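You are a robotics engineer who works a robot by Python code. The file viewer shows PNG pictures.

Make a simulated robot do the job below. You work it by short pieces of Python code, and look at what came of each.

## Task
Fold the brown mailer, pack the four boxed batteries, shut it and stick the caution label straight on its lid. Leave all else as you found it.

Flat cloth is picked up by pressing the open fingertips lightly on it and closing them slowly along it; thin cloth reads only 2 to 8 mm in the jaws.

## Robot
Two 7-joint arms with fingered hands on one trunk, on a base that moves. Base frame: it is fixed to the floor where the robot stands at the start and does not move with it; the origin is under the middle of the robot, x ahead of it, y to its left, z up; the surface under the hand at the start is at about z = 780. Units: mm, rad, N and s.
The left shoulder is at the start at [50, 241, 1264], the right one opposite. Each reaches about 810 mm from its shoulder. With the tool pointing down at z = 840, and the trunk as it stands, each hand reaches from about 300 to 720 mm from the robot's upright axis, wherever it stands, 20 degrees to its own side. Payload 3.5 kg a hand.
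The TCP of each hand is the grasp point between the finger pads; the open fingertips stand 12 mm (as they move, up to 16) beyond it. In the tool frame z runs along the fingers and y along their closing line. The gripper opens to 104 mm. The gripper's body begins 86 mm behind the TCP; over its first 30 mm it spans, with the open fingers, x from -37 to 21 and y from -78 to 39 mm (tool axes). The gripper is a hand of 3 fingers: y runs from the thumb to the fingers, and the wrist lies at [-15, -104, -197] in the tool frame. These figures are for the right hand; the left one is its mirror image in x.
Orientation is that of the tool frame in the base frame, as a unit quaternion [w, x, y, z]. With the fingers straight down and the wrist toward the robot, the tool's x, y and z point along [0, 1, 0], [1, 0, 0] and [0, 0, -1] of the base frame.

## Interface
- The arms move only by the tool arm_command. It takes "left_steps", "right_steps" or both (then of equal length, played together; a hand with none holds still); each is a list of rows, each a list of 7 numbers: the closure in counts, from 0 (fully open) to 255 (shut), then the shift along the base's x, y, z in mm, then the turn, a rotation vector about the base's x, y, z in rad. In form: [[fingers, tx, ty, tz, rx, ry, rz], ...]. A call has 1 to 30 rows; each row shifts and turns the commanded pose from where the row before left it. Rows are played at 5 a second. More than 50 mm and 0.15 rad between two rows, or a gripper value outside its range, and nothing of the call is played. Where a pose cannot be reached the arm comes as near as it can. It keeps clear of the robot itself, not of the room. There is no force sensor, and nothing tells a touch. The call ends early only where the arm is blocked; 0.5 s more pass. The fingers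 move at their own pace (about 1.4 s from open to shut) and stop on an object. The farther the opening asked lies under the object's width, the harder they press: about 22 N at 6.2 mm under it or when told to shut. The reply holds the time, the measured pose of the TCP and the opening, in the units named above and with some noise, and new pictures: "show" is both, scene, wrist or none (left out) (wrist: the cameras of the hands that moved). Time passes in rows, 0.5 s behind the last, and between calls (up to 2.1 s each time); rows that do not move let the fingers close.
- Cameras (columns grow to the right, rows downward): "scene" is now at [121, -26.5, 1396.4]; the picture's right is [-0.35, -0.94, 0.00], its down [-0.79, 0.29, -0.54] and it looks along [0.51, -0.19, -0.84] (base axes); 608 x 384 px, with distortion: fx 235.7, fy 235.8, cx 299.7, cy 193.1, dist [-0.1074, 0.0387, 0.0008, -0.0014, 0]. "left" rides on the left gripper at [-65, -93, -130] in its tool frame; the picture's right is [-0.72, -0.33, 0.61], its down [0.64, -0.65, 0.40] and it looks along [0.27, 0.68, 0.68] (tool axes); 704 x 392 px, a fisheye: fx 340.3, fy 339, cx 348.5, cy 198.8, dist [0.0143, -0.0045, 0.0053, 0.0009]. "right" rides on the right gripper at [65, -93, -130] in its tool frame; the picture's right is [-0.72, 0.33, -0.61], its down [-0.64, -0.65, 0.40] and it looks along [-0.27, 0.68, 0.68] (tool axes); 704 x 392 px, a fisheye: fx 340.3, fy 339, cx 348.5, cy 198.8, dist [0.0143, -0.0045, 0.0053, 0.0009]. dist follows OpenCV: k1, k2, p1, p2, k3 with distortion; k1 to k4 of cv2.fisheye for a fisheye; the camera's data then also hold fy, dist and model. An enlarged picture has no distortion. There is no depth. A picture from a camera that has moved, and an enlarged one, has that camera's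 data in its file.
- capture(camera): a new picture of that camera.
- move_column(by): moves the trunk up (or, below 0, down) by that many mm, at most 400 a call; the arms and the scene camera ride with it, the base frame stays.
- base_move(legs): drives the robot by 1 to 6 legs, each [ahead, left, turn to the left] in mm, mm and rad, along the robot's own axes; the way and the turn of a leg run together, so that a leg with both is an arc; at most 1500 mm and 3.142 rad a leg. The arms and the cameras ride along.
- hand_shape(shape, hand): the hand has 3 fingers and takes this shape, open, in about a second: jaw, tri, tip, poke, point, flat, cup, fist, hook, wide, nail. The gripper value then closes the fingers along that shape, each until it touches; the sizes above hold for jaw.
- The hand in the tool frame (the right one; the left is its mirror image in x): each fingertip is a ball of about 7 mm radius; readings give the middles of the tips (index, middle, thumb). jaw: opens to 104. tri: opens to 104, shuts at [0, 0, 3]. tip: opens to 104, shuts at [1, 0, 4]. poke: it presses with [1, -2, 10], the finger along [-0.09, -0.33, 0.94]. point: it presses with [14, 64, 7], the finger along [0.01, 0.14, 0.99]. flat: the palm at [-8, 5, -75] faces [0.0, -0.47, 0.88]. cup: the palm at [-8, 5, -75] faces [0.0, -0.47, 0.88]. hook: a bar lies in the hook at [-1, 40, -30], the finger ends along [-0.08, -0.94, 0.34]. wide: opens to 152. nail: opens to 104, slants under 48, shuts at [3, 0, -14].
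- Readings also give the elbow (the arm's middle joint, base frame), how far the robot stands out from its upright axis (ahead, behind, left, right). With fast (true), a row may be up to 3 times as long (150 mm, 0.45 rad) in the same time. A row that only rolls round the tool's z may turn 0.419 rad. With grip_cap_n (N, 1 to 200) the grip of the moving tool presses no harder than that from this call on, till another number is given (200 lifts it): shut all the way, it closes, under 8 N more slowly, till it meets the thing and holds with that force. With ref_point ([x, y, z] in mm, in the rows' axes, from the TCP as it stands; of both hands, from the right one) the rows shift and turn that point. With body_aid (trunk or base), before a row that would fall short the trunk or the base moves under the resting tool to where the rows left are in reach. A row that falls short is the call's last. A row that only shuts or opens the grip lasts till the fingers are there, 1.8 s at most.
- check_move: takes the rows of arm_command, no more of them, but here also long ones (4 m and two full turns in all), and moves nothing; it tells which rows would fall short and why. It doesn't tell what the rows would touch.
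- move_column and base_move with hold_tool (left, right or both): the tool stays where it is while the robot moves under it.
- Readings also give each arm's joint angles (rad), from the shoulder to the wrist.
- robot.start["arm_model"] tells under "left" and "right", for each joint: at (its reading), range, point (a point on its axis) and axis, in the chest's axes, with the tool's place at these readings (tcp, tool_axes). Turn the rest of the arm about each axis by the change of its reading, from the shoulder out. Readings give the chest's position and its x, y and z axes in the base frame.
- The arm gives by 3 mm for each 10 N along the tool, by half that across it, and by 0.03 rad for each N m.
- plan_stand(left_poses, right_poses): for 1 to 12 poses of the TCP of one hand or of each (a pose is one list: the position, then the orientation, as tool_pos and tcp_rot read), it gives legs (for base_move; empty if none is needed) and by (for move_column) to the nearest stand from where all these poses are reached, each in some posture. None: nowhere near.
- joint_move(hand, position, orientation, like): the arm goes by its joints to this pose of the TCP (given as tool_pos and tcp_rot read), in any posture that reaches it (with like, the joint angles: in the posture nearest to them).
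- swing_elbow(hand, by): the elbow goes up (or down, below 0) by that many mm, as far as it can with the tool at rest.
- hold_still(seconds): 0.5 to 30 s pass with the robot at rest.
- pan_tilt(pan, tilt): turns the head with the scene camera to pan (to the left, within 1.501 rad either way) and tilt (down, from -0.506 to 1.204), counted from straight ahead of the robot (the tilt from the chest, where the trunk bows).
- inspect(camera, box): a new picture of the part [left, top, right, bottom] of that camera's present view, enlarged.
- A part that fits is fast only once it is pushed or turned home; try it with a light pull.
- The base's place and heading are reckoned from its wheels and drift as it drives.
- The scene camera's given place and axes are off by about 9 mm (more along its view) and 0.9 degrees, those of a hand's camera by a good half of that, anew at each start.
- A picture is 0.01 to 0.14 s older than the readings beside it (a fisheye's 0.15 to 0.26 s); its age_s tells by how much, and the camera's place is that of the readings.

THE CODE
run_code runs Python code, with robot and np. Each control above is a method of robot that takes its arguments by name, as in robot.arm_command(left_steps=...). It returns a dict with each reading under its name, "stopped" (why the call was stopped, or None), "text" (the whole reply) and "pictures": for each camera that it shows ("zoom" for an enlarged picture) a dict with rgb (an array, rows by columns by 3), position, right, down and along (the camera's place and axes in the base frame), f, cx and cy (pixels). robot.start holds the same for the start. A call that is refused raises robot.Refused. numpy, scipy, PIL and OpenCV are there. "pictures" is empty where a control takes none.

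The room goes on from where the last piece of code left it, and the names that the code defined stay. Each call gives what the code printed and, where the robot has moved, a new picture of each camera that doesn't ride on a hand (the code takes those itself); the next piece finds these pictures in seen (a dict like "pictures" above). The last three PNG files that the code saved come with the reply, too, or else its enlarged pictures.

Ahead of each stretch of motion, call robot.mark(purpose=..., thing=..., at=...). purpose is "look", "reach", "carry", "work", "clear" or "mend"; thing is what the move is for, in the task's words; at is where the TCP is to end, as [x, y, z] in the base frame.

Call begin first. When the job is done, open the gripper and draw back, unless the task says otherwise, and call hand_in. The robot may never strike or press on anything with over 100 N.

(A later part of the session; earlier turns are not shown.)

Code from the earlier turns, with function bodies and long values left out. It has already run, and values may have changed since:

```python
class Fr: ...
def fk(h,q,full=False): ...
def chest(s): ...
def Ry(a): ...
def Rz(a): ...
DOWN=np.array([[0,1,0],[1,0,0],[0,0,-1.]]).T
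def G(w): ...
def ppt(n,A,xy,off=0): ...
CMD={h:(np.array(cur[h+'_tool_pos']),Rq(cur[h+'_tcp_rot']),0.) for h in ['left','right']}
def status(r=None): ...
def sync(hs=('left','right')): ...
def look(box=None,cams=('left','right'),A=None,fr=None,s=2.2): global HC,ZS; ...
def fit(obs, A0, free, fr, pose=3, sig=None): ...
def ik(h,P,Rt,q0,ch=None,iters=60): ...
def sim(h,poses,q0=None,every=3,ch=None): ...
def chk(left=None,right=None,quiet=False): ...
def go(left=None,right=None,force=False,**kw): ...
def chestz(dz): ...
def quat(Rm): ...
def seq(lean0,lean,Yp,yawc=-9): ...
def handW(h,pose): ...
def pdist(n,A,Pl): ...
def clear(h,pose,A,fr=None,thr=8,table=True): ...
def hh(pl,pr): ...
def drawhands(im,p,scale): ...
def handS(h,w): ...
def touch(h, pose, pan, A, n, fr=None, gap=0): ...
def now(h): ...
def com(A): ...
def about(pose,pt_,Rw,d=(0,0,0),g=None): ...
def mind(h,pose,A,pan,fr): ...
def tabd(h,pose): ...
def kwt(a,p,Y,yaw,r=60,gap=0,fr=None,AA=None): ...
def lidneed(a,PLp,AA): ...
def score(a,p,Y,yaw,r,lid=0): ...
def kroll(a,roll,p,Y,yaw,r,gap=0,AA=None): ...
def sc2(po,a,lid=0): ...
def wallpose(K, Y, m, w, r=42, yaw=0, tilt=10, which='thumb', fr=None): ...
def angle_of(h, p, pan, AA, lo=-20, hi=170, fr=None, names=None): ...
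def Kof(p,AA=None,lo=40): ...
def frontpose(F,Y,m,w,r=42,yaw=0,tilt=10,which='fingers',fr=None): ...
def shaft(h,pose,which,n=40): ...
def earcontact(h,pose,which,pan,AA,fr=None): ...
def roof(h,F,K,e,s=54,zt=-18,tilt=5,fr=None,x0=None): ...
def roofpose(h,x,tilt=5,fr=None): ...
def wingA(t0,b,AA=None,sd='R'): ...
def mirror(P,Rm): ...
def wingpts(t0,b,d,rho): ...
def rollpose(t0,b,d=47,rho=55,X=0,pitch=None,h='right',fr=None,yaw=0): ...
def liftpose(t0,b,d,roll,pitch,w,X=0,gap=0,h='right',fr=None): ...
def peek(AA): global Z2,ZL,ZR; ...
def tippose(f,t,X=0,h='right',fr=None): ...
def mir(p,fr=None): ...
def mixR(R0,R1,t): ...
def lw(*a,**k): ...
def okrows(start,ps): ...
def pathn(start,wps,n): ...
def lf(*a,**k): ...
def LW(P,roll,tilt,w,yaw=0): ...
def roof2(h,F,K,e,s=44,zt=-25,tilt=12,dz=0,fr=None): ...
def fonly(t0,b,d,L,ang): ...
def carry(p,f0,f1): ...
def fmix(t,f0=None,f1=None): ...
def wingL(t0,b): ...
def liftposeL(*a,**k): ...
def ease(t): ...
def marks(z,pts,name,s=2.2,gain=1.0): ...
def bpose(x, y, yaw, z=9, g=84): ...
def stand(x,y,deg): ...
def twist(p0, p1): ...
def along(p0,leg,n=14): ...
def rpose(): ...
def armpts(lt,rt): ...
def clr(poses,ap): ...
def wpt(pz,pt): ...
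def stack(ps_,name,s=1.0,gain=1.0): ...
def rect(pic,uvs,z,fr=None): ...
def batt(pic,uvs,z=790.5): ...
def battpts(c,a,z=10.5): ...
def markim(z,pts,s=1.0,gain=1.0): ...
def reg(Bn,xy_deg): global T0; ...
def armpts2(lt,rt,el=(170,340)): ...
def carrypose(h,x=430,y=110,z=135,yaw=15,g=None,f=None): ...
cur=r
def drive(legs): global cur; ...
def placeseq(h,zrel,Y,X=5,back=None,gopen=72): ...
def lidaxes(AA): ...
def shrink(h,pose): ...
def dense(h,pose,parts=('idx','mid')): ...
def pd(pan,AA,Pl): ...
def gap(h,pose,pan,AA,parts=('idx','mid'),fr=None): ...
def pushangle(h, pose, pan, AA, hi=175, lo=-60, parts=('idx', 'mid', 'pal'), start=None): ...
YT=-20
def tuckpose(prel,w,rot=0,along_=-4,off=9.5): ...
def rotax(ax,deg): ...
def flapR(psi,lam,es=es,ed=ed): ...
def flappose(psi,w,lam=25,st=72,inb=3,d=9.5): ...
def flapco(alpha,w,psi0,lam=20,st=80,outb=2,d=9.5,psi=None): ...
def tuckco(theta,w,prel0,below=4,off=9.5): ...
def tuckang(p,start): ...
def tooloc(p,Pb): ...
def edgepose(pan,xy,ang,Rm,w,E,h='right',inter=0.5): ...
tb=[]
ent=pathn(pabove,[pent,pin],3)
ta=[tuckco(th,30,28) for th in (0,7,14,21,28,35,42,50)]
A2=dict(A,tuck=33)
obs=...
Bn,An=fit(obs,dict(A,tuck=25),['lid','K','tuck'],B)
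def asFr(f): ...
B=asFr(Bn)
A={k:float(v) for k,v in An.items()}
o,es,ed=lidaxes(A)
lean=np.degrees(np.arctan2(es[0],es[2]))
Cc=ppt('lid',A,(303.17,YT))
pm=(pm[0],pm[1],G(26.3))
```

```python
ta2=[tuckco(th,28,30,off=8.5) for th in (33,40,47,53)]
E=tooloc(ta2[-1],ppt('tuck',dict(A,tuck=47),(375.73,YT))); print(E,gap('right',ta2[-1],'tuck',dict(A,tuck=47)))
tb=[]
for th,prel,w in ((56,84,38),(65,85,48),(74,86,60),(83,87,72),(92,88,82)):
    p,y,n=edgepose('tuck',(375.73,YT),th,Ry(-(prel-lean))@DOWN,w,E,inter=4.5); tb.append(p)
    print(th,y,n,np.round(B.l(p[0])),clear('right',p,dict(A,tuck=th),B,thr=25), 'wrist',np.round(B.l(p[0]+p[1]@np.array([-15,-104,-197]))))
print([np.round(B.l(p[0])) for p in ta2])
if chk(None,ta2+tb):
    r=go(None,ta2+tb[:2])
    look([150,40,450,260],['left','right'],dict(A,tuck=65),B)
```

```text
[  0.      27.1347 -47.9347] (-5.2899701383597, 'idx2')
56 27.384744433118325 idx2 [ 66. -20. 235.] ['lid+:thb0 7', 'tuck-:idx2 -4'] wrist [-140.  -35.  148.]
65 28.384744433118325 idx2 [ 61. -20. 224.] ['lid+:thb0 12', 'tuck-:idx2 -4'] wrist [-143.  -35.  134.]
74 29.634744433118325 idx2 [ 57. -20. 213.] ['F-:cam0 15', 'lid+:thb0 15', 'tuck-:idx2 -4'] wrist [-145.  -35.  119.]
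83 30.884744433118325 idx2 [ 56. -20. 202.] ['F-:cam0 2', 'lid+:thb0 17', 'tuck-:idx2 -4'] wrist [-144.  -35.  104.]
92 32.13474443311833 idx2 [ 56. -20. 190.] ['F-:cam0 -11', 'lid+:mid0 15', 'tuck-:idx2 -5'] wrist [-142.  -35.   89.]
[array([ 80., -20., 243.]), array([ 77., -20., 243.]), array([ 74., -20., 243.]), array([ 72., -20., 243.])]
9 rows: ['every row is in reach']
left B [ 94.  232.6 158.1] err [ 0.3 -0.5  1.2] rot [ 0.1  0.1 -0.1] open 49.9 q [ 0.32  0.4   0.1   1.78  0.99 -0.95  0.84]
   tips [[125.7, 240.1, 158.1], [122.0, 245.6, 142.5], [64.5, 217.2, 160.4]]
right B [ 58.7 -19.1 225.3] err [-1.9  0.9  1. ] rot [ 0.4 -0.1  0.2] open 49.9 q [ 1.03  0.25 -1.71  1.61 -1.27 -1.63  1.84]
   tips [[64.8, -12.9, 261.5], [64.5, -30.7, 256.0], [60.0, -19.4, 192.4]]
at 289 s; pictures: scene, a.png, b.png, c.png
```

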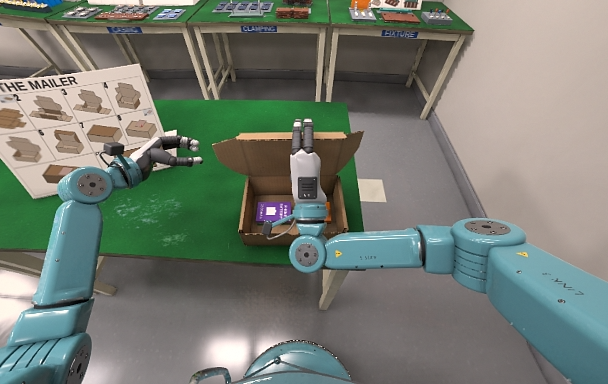

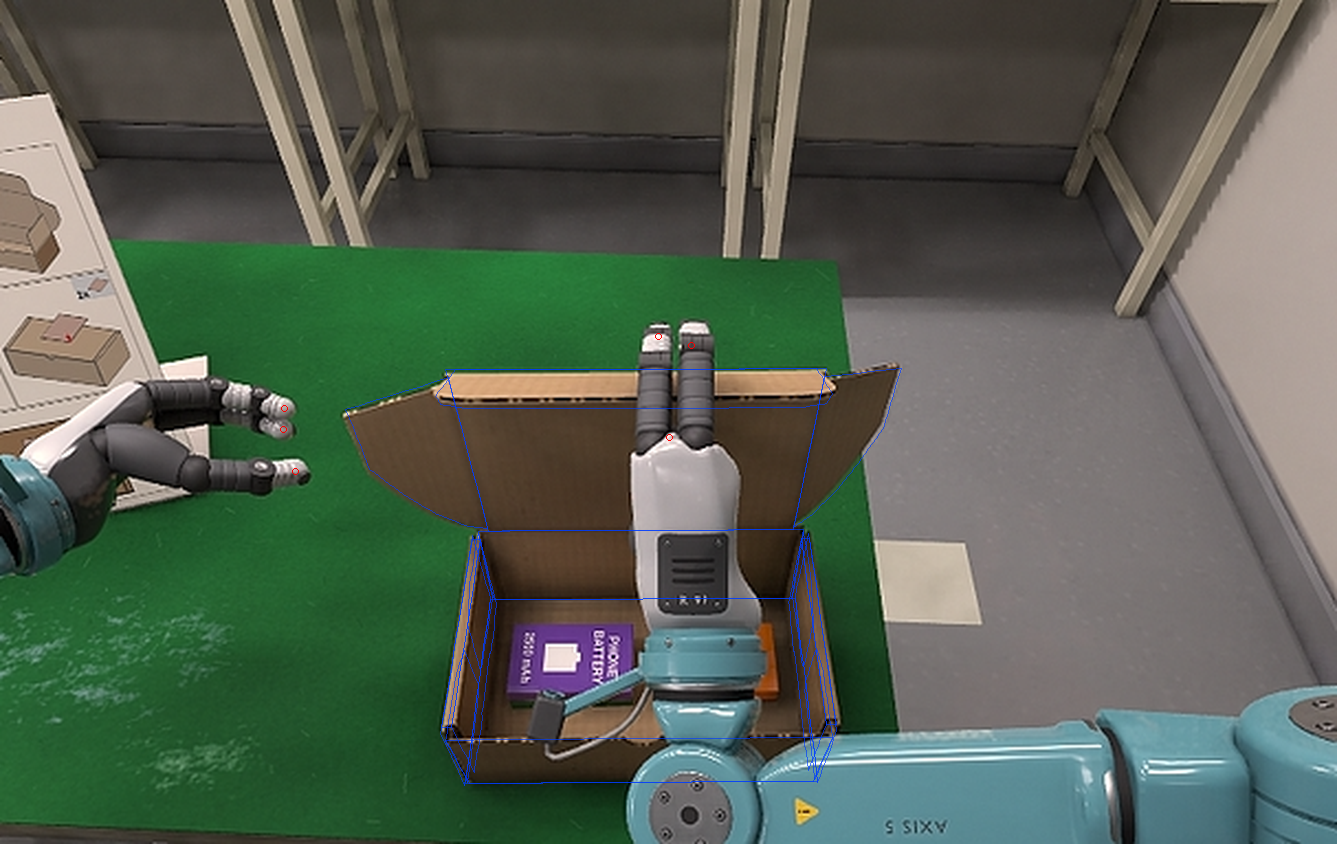

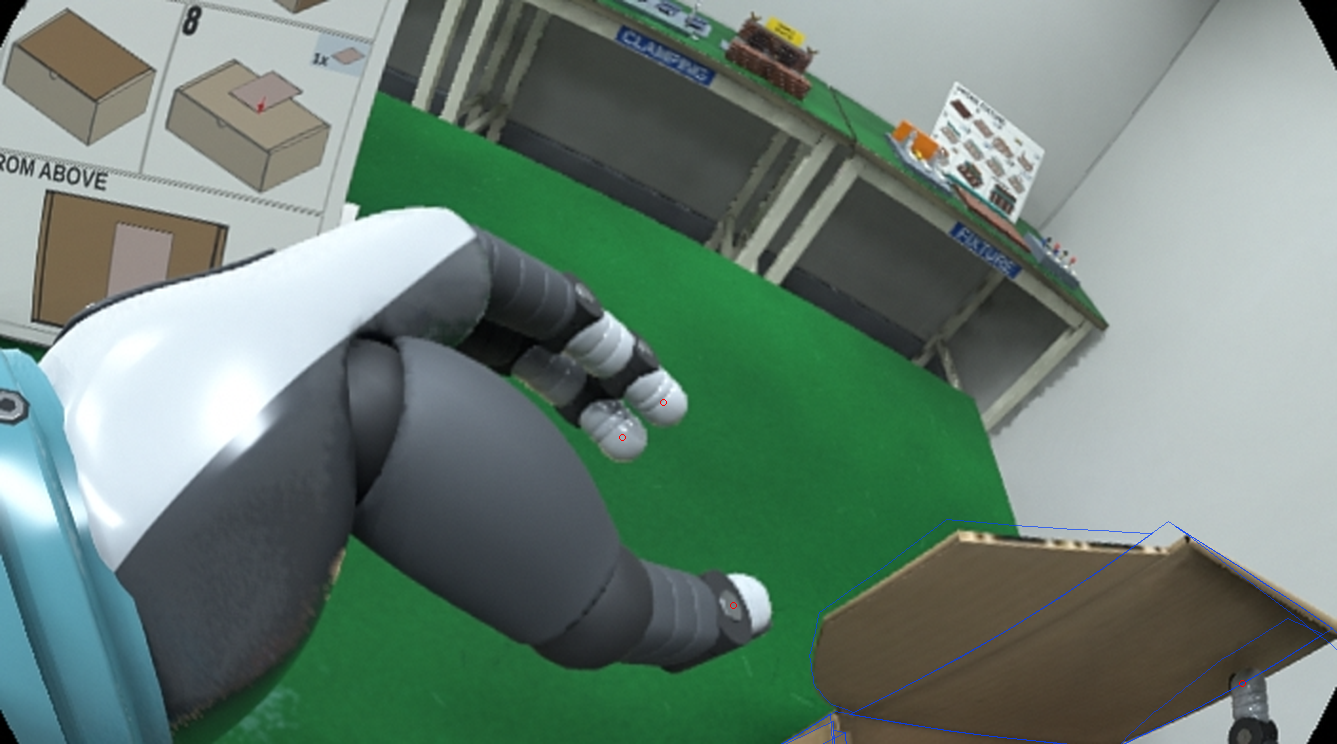

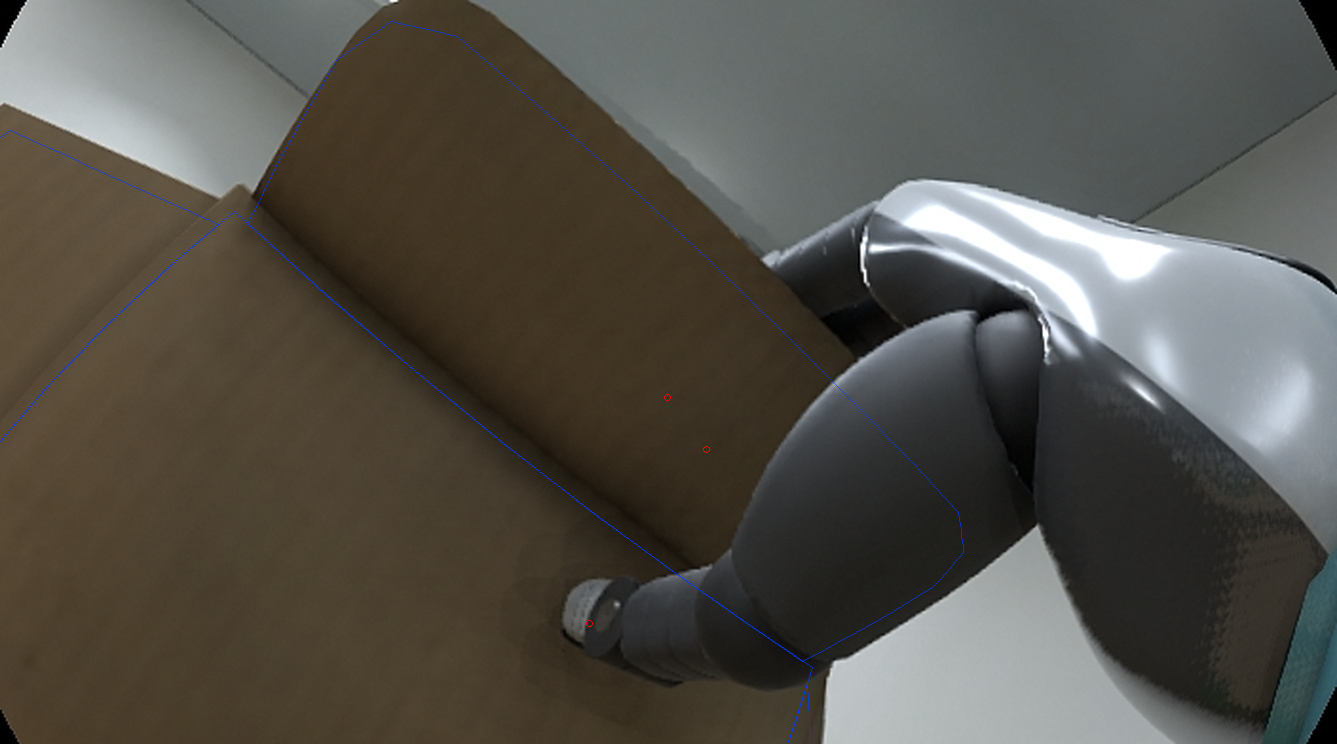

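```python
obs=[(ZS,2.2,'lid',(303.17,110.83),(446,374)),(ZS,2.2,'lid',(303.17,-110.83),(827,372)),
     (ZS,2.2,'dL',(272.85,177.9),(343,413)),(ZS,2.2,'dR',(272.85,-177.9),(899,364)),
     (ZS,2.2,'tuck',(375.73,84.5),(462,398)),(ZS,2.2,'tuck',(375.73,-84.5),(805,398)),
     (HC['left'],1.9,'lid',(303.17,110.83),(1188,539)),(HC['left'],1.9,'dL',(272.85,177.9),(961,534)),(HC['left'],1.9,'dL',(220.67,177.9),(825,621)),
     (HC['right'],1.9,'lid',(303.17,110.83),(240,185)),(HC['right'],1.9,'dL',(272.85,177.9),(6,104))]
_,An=fit(obs,dict(A,tuck=58),['lid','tuck'],B,pose=0)
A.update(lid=float(An['lid']),tuck=float(An['tuck']))
o,es,ed=lidaxes(A); lean=np.degrees(np.arctan2(es[0],es[2])); flapR.__defaults__=(es,ed); print(lean)
pm=now('right'); pm=(pm[0],pm[1],G(48))
E=tooloc(pm,ppt('tuck',A,(375.73,YT))); print(E,gap('right',pm,'tuck',A),gap('right',CMD['right'],'tuck',A))
tb=[]
for th,pw,w in ((66,84,62),(75,82,78),(84,80,94),(92,79,104)):
    p,y,n=edgepose('tuck',(375.73,YT),th,Ry(-pw)@DOWN,w,E+[0,4,0],inter=7); tb.append(p)
    print(th,y,n,np.round(B.l(p[0])),clear('right',p,dict(A,tuck=th),B,thr=25), 'wrist',np.round(B.l(p[0]+p[1]@np.array([-15,-104,-197]))))
sim('right',tb,every=1); chk(None,tb)
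```

```text
res [2.1 2.7 3.5 6.7 2.4 2.8 5.9 3.6 1.6 6.7 7.5]
pose in T [  23.8 -189.6    0. ] yaw 2.2 pitch,roll [0. 0.] {'F': 86.5, 'K': 85.1, 'lid': 7.7, 'dR': -32.0, 'eFR': 90.0, 'eFL': 90.0, 'eKR': 90.0, 'oR': 90.0, 'tR': 90.0, 'iR': 90.0, 'eKL': 90.0, 'oL': 90.0, 'tL': 90.0, 'iL': 90.0, 'dL': 0.5, 'tuck': 57.0}
-2.8338346197450397
[ -0.4889  34.5431 -47.0274] (-9.084765132234427, 'idx2') (-8.87529615645524, 'idx2')
66 33.54312608180078 idx2 [ 52. -20. 214.] ['lid+:thb0 20', 'tuck-:idx2 -8'] wrist [-154.  -35.  131.]
75 35.29312608180078 idx2 [ 47. -20. 200.] ['F-:cam0 24', 'lid+:mid0 19', 'tuck-:idx2 -8'] wrist [-162.  -35.  125.]
84 36.79312608180078 idx2 [ 44. -20. 186.] ['F-:cam0 22', 'lid+:mid0 15', 'tuck-:idx2 -8'] wrist [-168.  -35.  118.]
92 37.79312608180078 idx2 [ 43. -20. 174.] ['F-:cam0 19', 'lid+:mid0 11', 'tuck-:idx2 -8'] wrist [-170.  -35.  110.]
0 [ 1.01  0.26 -1.72  1.63 -1.26 -1.64  1.82] err 0.001 reach 440
1 [ 0.98  0.26 -1.73  1.63 -1.25 -1.64  1.82] err 0.000 reach 441
2 [ 0.96  0.26 -1.73  1.62 -1.23 -1.64  1.82] err 0.000 reach 442
3 [ 0.95  0.25 -1.73  1.6  -1.23 -1.64  1.84] err 0.001 reach 446
4 rows: ['every row is in reach']
at 289 s; pictures: scene
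```

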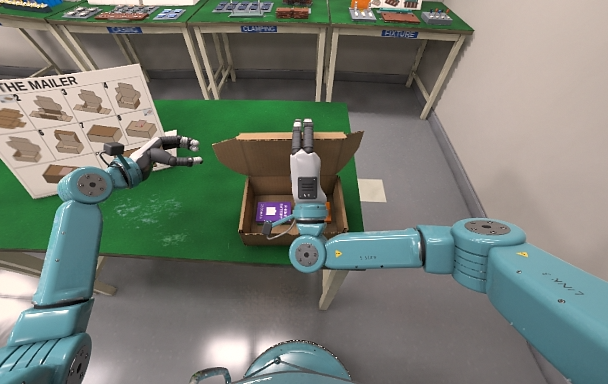

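```python
tb=[]
for th,pw,w,dx in ((66,84,62,1),(75,82,78,2),(84,80,94,2.5),(93,79,104,3)):
    p,y,n=edgepose('tuck',(375.73,YT),th,Ry(-pw)@DOWN,w,E+[0,6,0],inter=9.2); tb.append((p[0]+B.R@np.array([dx,0,0]),p[1],p[2]))
print([np.round(B.l(p[0])) for p in tb], clear('right',tb[-1],dict(A,tuck=93),B,thr=25))
r=go(None,tb)
look([150,40,450,260],['left','right'],dict(A,tuck=92),B)
```

```text
[array([ 53., -20., 212.]), array([ 49., -20., 198.]), array([ 46., -20., 184.]), array([ 46., -20., 171.])] ['F-:cam0 15', 'lid+:mid0 8', 'tuck+:idx2 -10']
left B [ 94.1 232.7 158.1] err [ 0.4 -0.4  1.2] rot [ 0.1  0.1 -0.1] open 49.9 q [ 0.32  0.4   0.1   1.78  0.99 -0.95  0.84]
   tips [[125.8, 240.2, 158.1], [122.0, 245.7, 142.5], [64.6, 217.3, 160.4]]
right B [ 44.5 -18.8 173. ] err [-1.5  0.8  2.3] rot [ 0.3 -0.7  0.4] open 97.8 q [ 0.95  0.24 -1.74  1.58 -1.24 -1.63  1.87]
   tips [[56.5, -12.5, 232.1], [59.0, -29.9, 235.4], [35.3, -19.5, 116.2]]
at 291 s; pictures: scene, a.png, b.png, c.png
```

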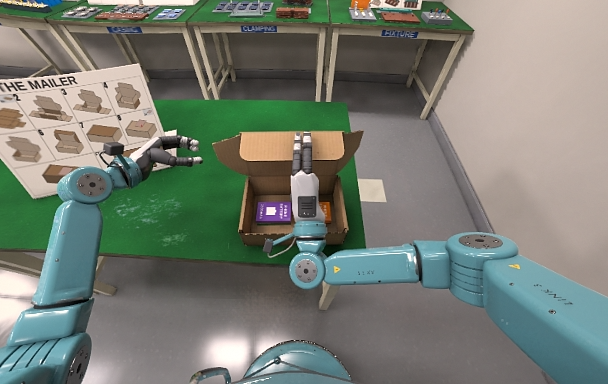

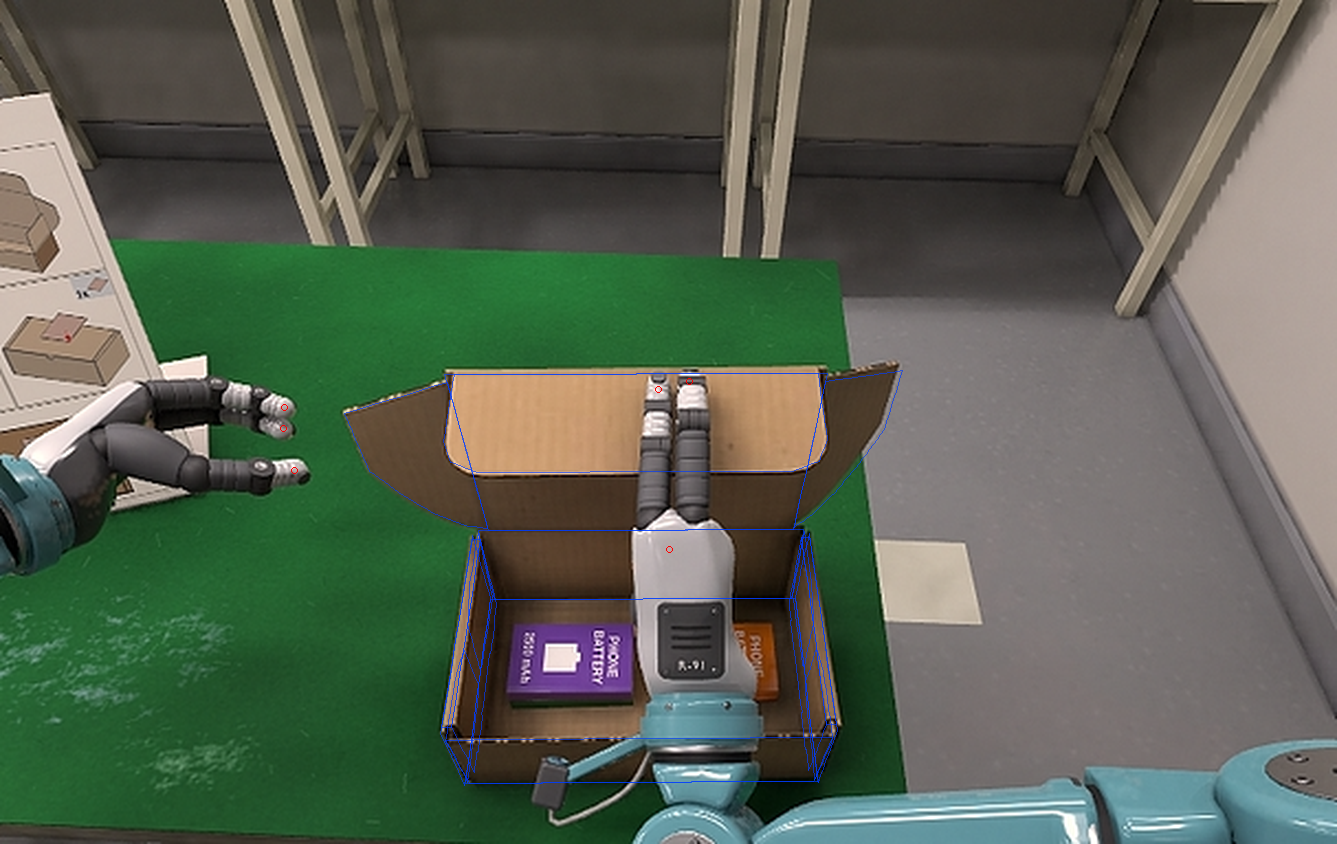

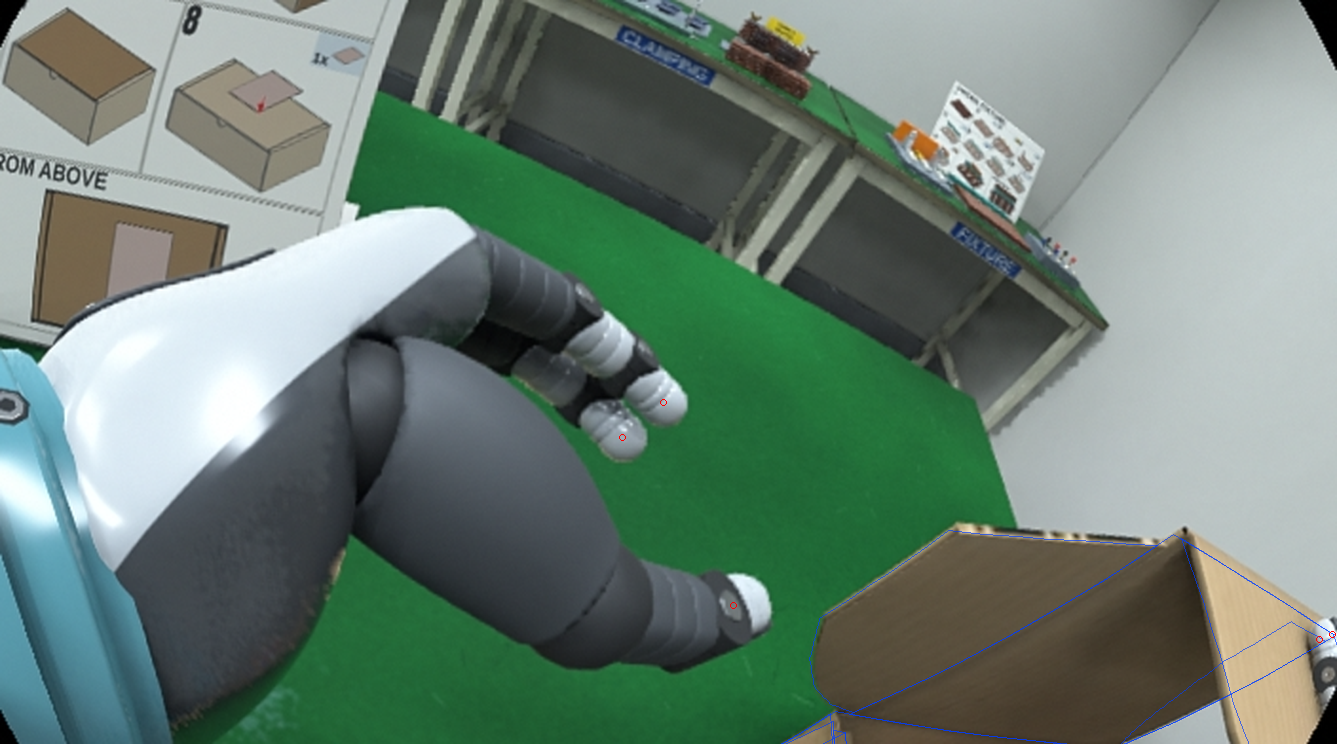

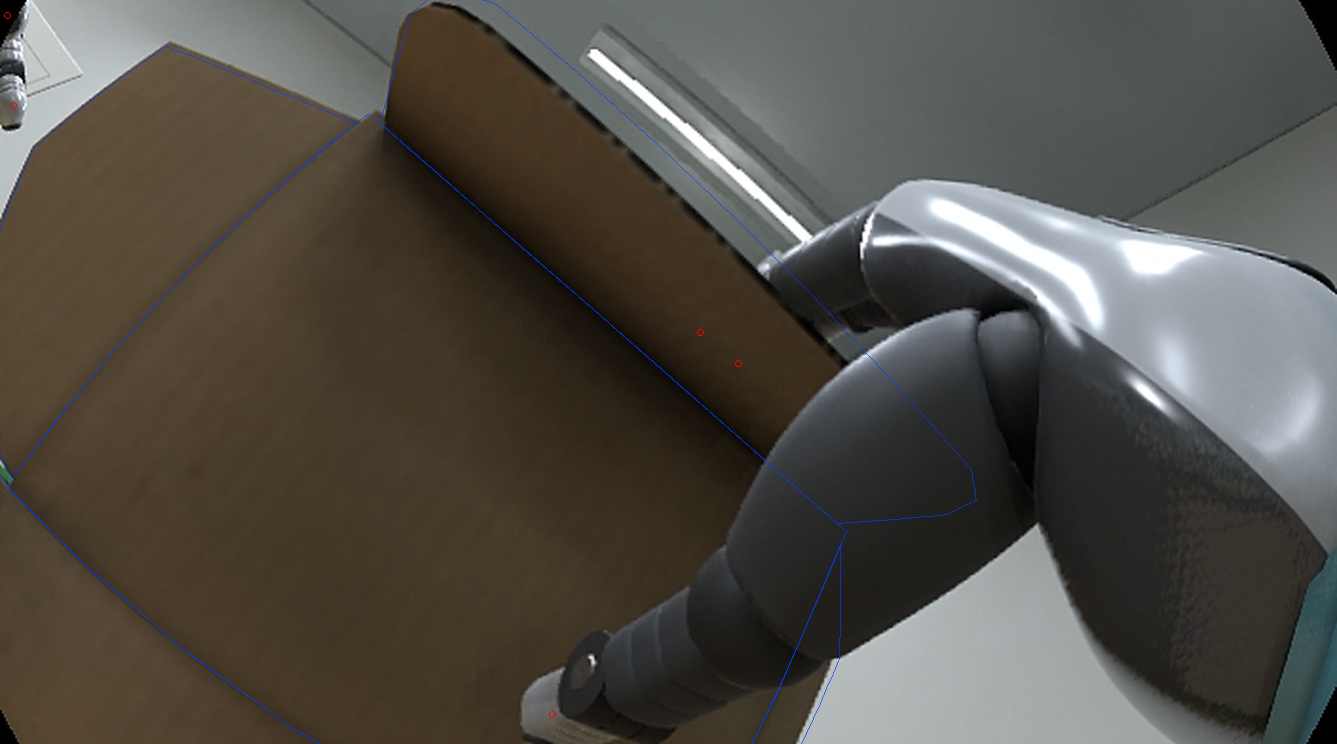

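```python
A.update(lid=5.5,tuck=50)
o,es,ed=lidaxes(A); lean=np.degrees(np.arctan2(es[0],es[2])); flapR.__defaults__=(es,ed)
R0=CMD['right']
u1=(B.w([47,-20,205]),R0[1],G(100)); u2=(B.w([56,-22,243]),B.R@Ry(-76)@DOWN,G(100)); 
p,fd,fn=flapco(-32,50,22,d=14); Rpre=(p[0]+fd*100,p[1],G(50))
print(np.round(B.l(Rpre[0])))
m1=(B.w([30,-110,250]),mixR(u2[1],Rpre[1],0.12),G(96)); m2=(B.w([35,-190,225]),mixR(u2[1],Rpre[1],0.4),G(75)); m3=(B.w([95,-235,185]),mixR(u2[1],Rpre[1],0.75),G(55))
RR=pathn(R0,[u1,u2],3)+pathn(u2,[m1,m2,m3,Rpre],12)
for q in RR: print(clear('right',q,A,B,thr=10),end=';')
print(); sim('right',RR,every=2); print(len(RR)); chk(None,RR)
```

```text
[ 158. -202.  160.]
['tuck+:mid0 -8'];['tuck+:idx2 -10'];[];[];[];[];[];[];[];[];[];[];[];[];[];[];[];[];
0 [ 0.98  0.27 -1.72  1.66 -1.2  -1.63  1.79] err 0.000 reach 433
2 [ 1.06  0.31 -1.64  1.83 -1.07 -1.59  1.65] err 0.000 reach 400
4 [ 1.06  0.67 -1.61  2.19 -0.95 -1.49  1.77] err 0.000 reach 317
6 [ 1.1   0.95 -1.57  2.3  -0.77 -1.23  2.01] err 0.000 reach 290
8 [ 1.14  1.16 -1.55  2.27 -0.67 -0.89  2.26] err 0.000 reach 297
10 [ 1.16  1.25 -1.5   2.12 -0.65 -0.49  2.53] err 0.000 reach 334
12 [ 1.01  1.19 -1.23  1.84 -0.82 -0.03  2.88] err 0.000 reach 398
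14 [ 0.9   0.99 -0.95  1.5  -0.8   0.41  2.9 ] err 0.000 reach 464
16 [ 1.04  0.73 -0.96  1.03 -0.73  0.8   2.88] err 0.001 reach 533
17 [ 1.16  0.53 -0.98  0.63 -0.7   1.04  2.83] err 0.000 reach 570
18
18 rows: ['every row is in reach']
at 293 s; pictures: scene
```

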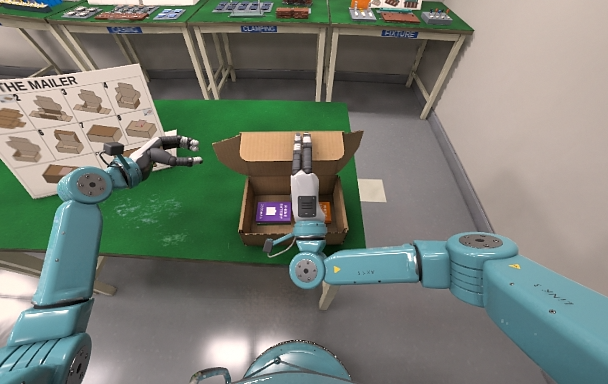

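```python
def simq(h,poses,q0=None):
    q=np.array(q0 if q0 is not None else cur[h+'_joint angles']); out=[]
    for p in poses:
        r_=ik(h,p[0],p[1],q); q=r_[0]; out.append((q.copy(),r_[1]))
    return out
p,fd,fn=flapco(-32,64,36,d=14); Rpre=(p[0]+fd*62,p[1],G(64))
print(np.round(B.l(Rpre[0])),clear('right',Rpre,A,B,thr=20))
for (yaw1,p1,yaw2,p2,z2) in ((0,55,20,30,215),(10,50,35,25,200),(0,45,30,15,200)):
    m1=(B.w([25,-130,250]),B.R@Rz(yaw1)@Ry(-70)@DOWN,G(90))
    m2=(B.w([40,-200,z2]),mixR(B.R@Rz(yaw2)@Ry(-p2)@DOWN,Rpre[1],0.25),G(70))
    m3=(B.w([95,-208,175]),mixR(m2[1],Rpre[1],0.6),G(64))
    RR=pathn(R0,[u1,u2],3)+pathn(u2,[m1,m2,m3,Rpre],12)
    qs=simq('right',RR); print(len(RR),'max j6',max(q[0][5] for q in qs),np.round(qs[-1][0],2),[c for c in [clear('right',q,A,B,thr=8) for q in RR[3:]] if c])
```

```text
[ 145. -178.  160.] ['dR+:thb0 5']
22 max j6 0.4803264397508309 [ 1.6   0.75 -2.14  1.26  0.89  0.48  2.01] [['dR+:thb0 5']]
22 max j6 0.4755319791983444 [ 1.6   0.76 -2.12  1.26  0.88  0.48  2.01] [['dR+:thb0 5']]
24 max j6 -0.16176358420745407 [ 1.09  0.8  -1.23  1.26  2.64 -0.4  -0.19] [['dR+:thb0 5']]
at 293 s; pictures: none, as the robot has not moved
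```

```python
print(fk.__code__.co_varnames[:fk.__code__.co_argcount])
def fkpose(h,q,g):
    ch=chest(cur); r_=fk(h,q); 
    return r_
t=fk('right',np.array(cur['right_joint angles'])); print([np.shape(x) for x in t])
ch=chest(cur)
print(ch[0]+ch[1]@t[0],cur['right_tool_pos'])
```

```text
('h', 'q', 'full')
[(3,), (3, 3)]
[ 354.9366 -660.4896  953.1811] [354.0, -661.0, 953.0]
at 293 s; pictures: none, as the robot has not moved
```

```python
def fkw(h,q,g):
    ch=chest(cur); t=fk(h,np.array(q)); return (ch[0]+ch[1]@t[0],ch[1]@t[1],g)
m0=(B.w([30,-120,246]),B.R@Ry(-72)@DOWN,G(84)); m1=(B.w([10,-225,235]),B.R@Rz(8)@Ry(-66)@DOWN,G(64))
RR=pathn(R0,[u1,u2],3)+pathn(u2,[m0,m1],5)
qs=simq('right',RR); qa=qs[-1][0]; print(np.round(qa,2),[clear('right',q,A,B,thr=8) for q in RR[2:]])
Rpre2=(Rpre[0]+B.R@np.array([-3,-28,0]),Rpre[1],G(64))
qb=ik('right',Rpre2[0],Rpre2[1],np.array([0.55,0.35,0.0,1.4,1.3,-1.1,0.5]))[0]; print(np.round(qb,2))
for t in np.linspace(0,1,11):
    pz=fkw('right',qa+(qb-qa)*t,G(64)); print(np.round(B.l(pz[0])),np.round((B.R.T@pz[1])[:,2],2),clear('right',pz,A,B,thr=25))
```

```text
[ 1.09  1.16 -1.71  2.31 -1.05 -1.24  2.  ] [[], [], [], [], [], []]
[ 0.67  0.32  0.02  1.23  1.4  -1.06  0.19]
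[  10. -225.  235.] [ 0.9   0.13 -0.41] []
[  57. -247.  219.] [ 0.87 -0.03 -0.5 ] []
[  94. -267.  203.] [ 0.78 -0.14 -0.61] []
[ 120. -281.  184.] [ 0.66 -0.18 -0.73] []
[ 136. -286.  163.] [ 0.52 -0.15 -0.84] []
[ 143. -280.  143.] [ 0.37 -0.03 -0.93] []
[ 144. -264.  127.] [ 0.23  0.15 -0.96] []
[ 142. -242.  121.] [ 0.12  0.37 -0.92] []
[ 140. -219.  126.] [ 0.05  0.6  -0.8 ] []
[ 140. -205.  141.] [ 0.03  0.8  -0.6 ] []
[ 142. -206.  160.] [ 0.07  0.94 -0.34] []
at 293 s; pictures: none, as the robot has not moved
```

```python
robot.mark(purpose='clear',thing='tuck flap of the mailer lid',at=[float(v) for v in m1[0]])
r=go(None,RR)
robot.mark(purpose='reach',thing='right dust flap of the mailer lid',at=[float(v) for v in Rpre2[0]])
qa=np.array(cur['right_joint angles']); print(np.round(qa,2))
okp=all(not clear('right',fkw('right',qa+(qb-qa)*t,G(64)),A,B,thr=18) for t in np.linspace(0,1,21)); print(okp)
if okp:
    r=robot.joint_move(hand='right',position=[float(v) for v in Rpre2[0]],orientation=[float(v) for v in quat(Rpre2[1])],like=[float(v) for v in qb])
    print(r['stopped']); cur=r; sync(('right',))
look([150,40,450,260],['left','right'],A,B)
```

```text
left B [ 94.5 233.  157.7] err [ 0.8 -0.1  0.8] rot [ 0.1  0.1 -0.1] open 49.9 q [ 0.32  0.4   0.1   1.78  0.99 -0.95  0.84]
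   tips [[126.2, 240.5, 157.7], [122.5, 246.0, 142.1], [65.1, 217.6, 160.0]]
right B [  10.7 -223.9  234.7] err [ 0.7  1.1 -0.3] rot [ 0.3 -0.3 -0.1] open 68.6 q [ 1.08  1.15 -1.7   2.31 -1.06 -1.25  2.  ]
   tips [[29.8, -215.7, 269.5], [31.2, -232.4, 269.6], [-3.5, -225.9, 195.1]]
[ 1.08  1.15 -1.7   2.31 -1.06 -1.25  2.  ]
True
None
at 298 s; pictures: scene, a.png, b.png, c.png
```

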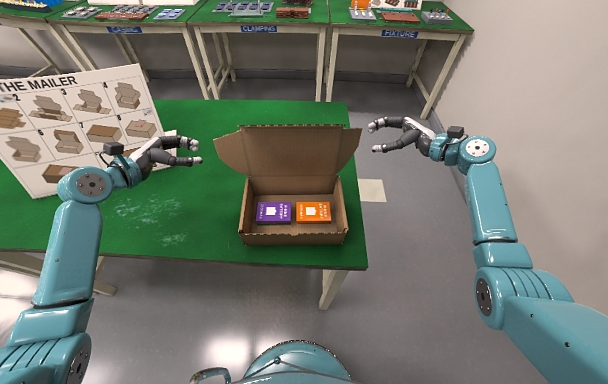

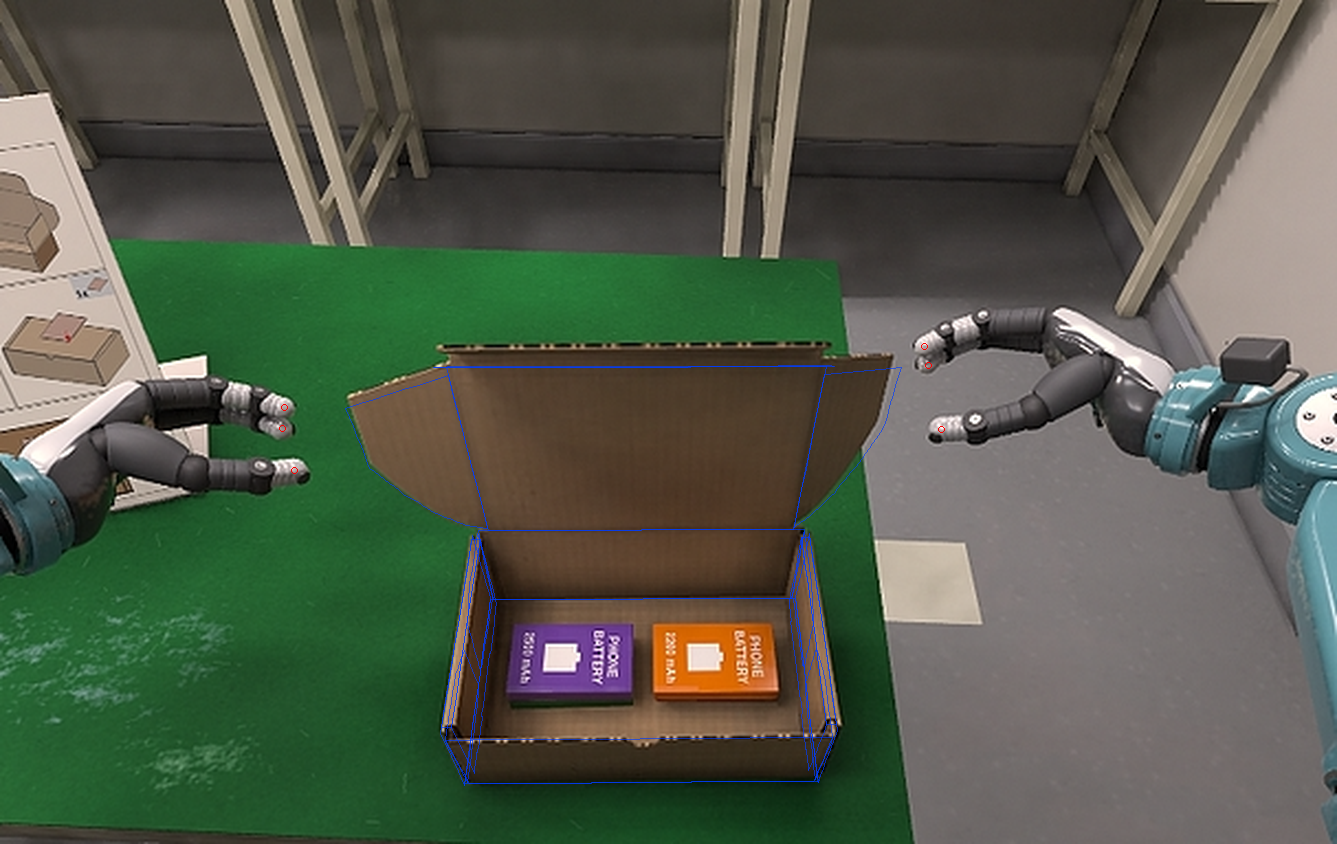

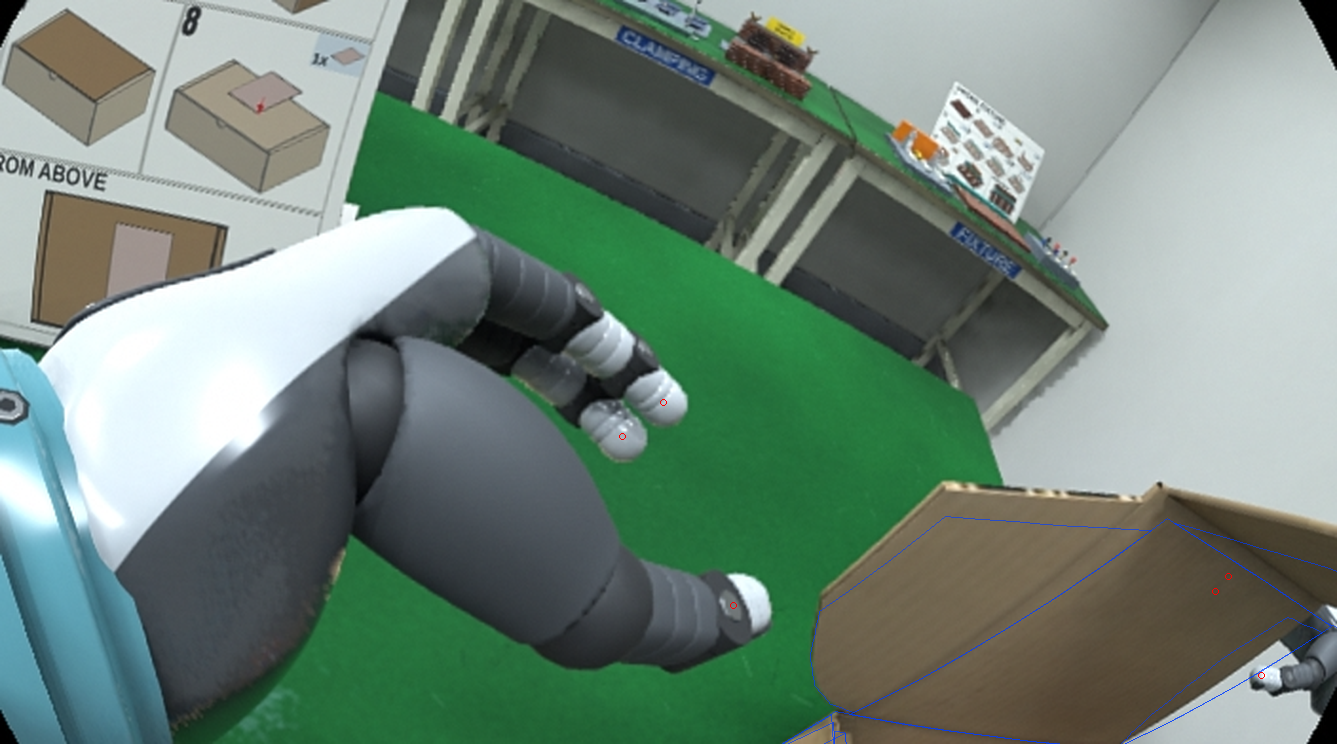

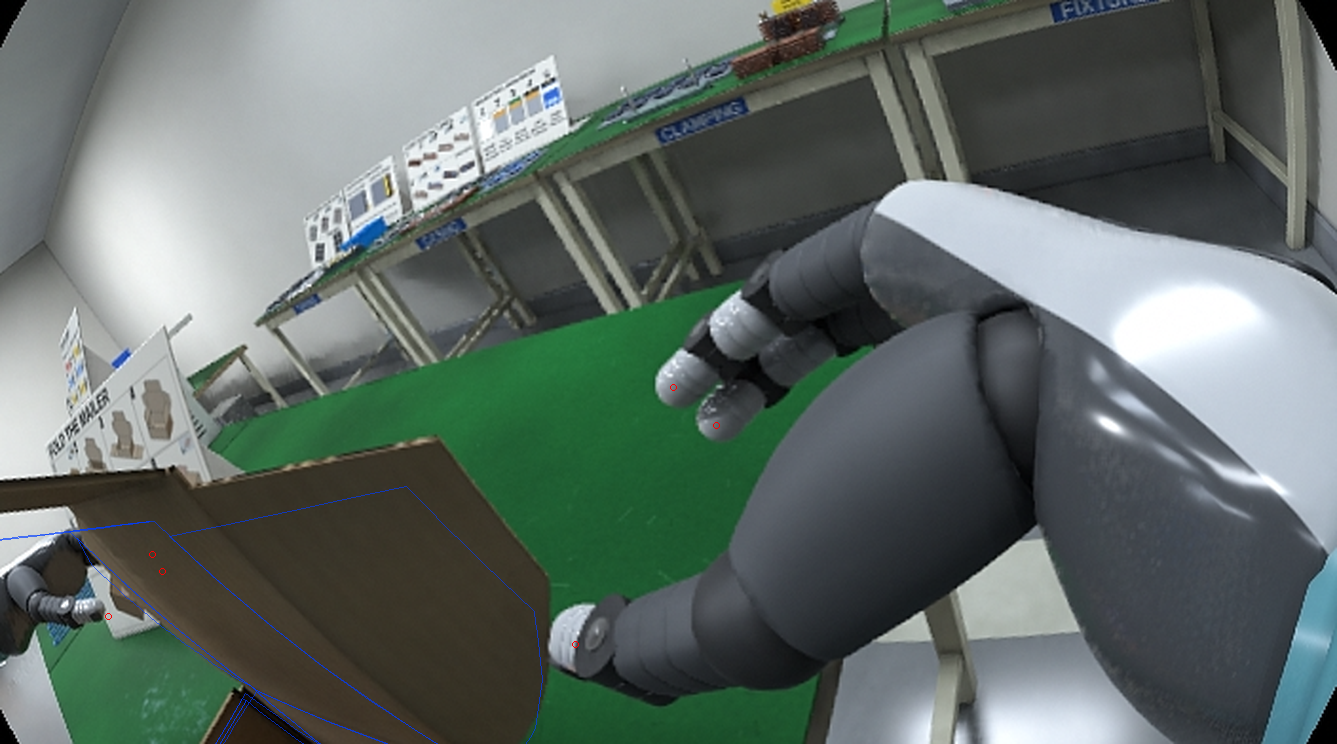

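```python
status()
obs=[(ZS,2.2,'F',(-154.07,118.29),(447,740)),(ZS,2.2,'base',(-77.5,119),(466,783)),(ZS,2.2,'base',(-77.5,-119),(817,783)),(ZS,2.2,'K',(154.57,118.29),(476,530)),
     (ZS,2.2,'dL',(272.85,177.9),(347,397)),(ZS,2.2,'dR',(272.85,-177.9),(892,355)),(ZS,2.2,'tuck',(375.73,84.5),(465,346)),(ZS,2.2,'tuck',(375.73,-84.5),(802,345)),
     (HC['left'],1.9,'lid',(303.17,110.83),(1160,485)),(HC['left'],1.9,'dL',(272.85,177.9),(947,484)),(HC['left'],1.9,'dL',(220.67,177.9),(821,596)),(HC['left'],1.9,'dL',(297.2,110.83),(1141,499)),
     (HC['right'],1.9,'lid',(303.17,-110.83),(172,467)),(HC['right'],1.9,'dR',(272.85,-177.9),(438,438)),(HC['right'],1.9,'dR',(220.67,-177.9),(549,577)),(HC['right'],1.9,'dR',(297.2,-110.83),(198,487))]
Bn,An=fit(obs,A,['lid','K','tuck','dL','dR'],B)
B=asFr(Bn); A={k:float(v) for k,v in An.items()}
o,es,ed=lidaxes(A); lean=np.degrees(np.arctan2(es[0],es[2])); flapR.__defaults__=(es,ed); print(lean,o)
look([150,40,450,260],['left','right'],A,B)
```

```text
left B [ 94.4 232.7 158. ] err [ 0.7 -0.4  1.1] rot [ 0.1  0.1 -0.1] open 49.9 q [ 0.32  0.4   0.1   1.78  0.99 -0.95  0.84]
   tips [[126.1, 240.2, 158.0], [122.4, 245.7, 142.4], [64.9, 217.3, 160.3]]
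right B [ 141.6 -206.2  159.8] err [0. 0. 0.] rot [0. 0. 0.] open 65.1 q [ 0.68  0.33 -0.    1.22  1.42 -1.05  0.18]
   tips [[180.8, -203.0, 164.2], [179.9, -209.5, 148.4], [101.8, -200.4, 158.3]]
res [0.3 2.7 3.  3.  4.  5.4 2.6 2.3 5.2 3.5 1.  3.5 8.8 3.4 0.9 6.3]
pose in T [  24.  -189.8    0. ] yaw 2.2 pitch,roll [0. 0.] {'F': 86.5, 'K': 83.6, 'lid': 2.5, 'dR': -40.5, 'eFR': 90.0, 'eFL': 90.0, 'eKR': 90.0, 'oR': 90.0, 'tR': 90.0, 'iR': 90.0, 'eKL': 90.0, 'oL': 90.0, 'tL': 90.0, 'iL': 90.0, 'dL': 0.7, 'tuck': 52.9}
3.893031714739959 [86.1357  0.     77.753 ]
at 298 s; pictures: a.png, b.png, c.png
```

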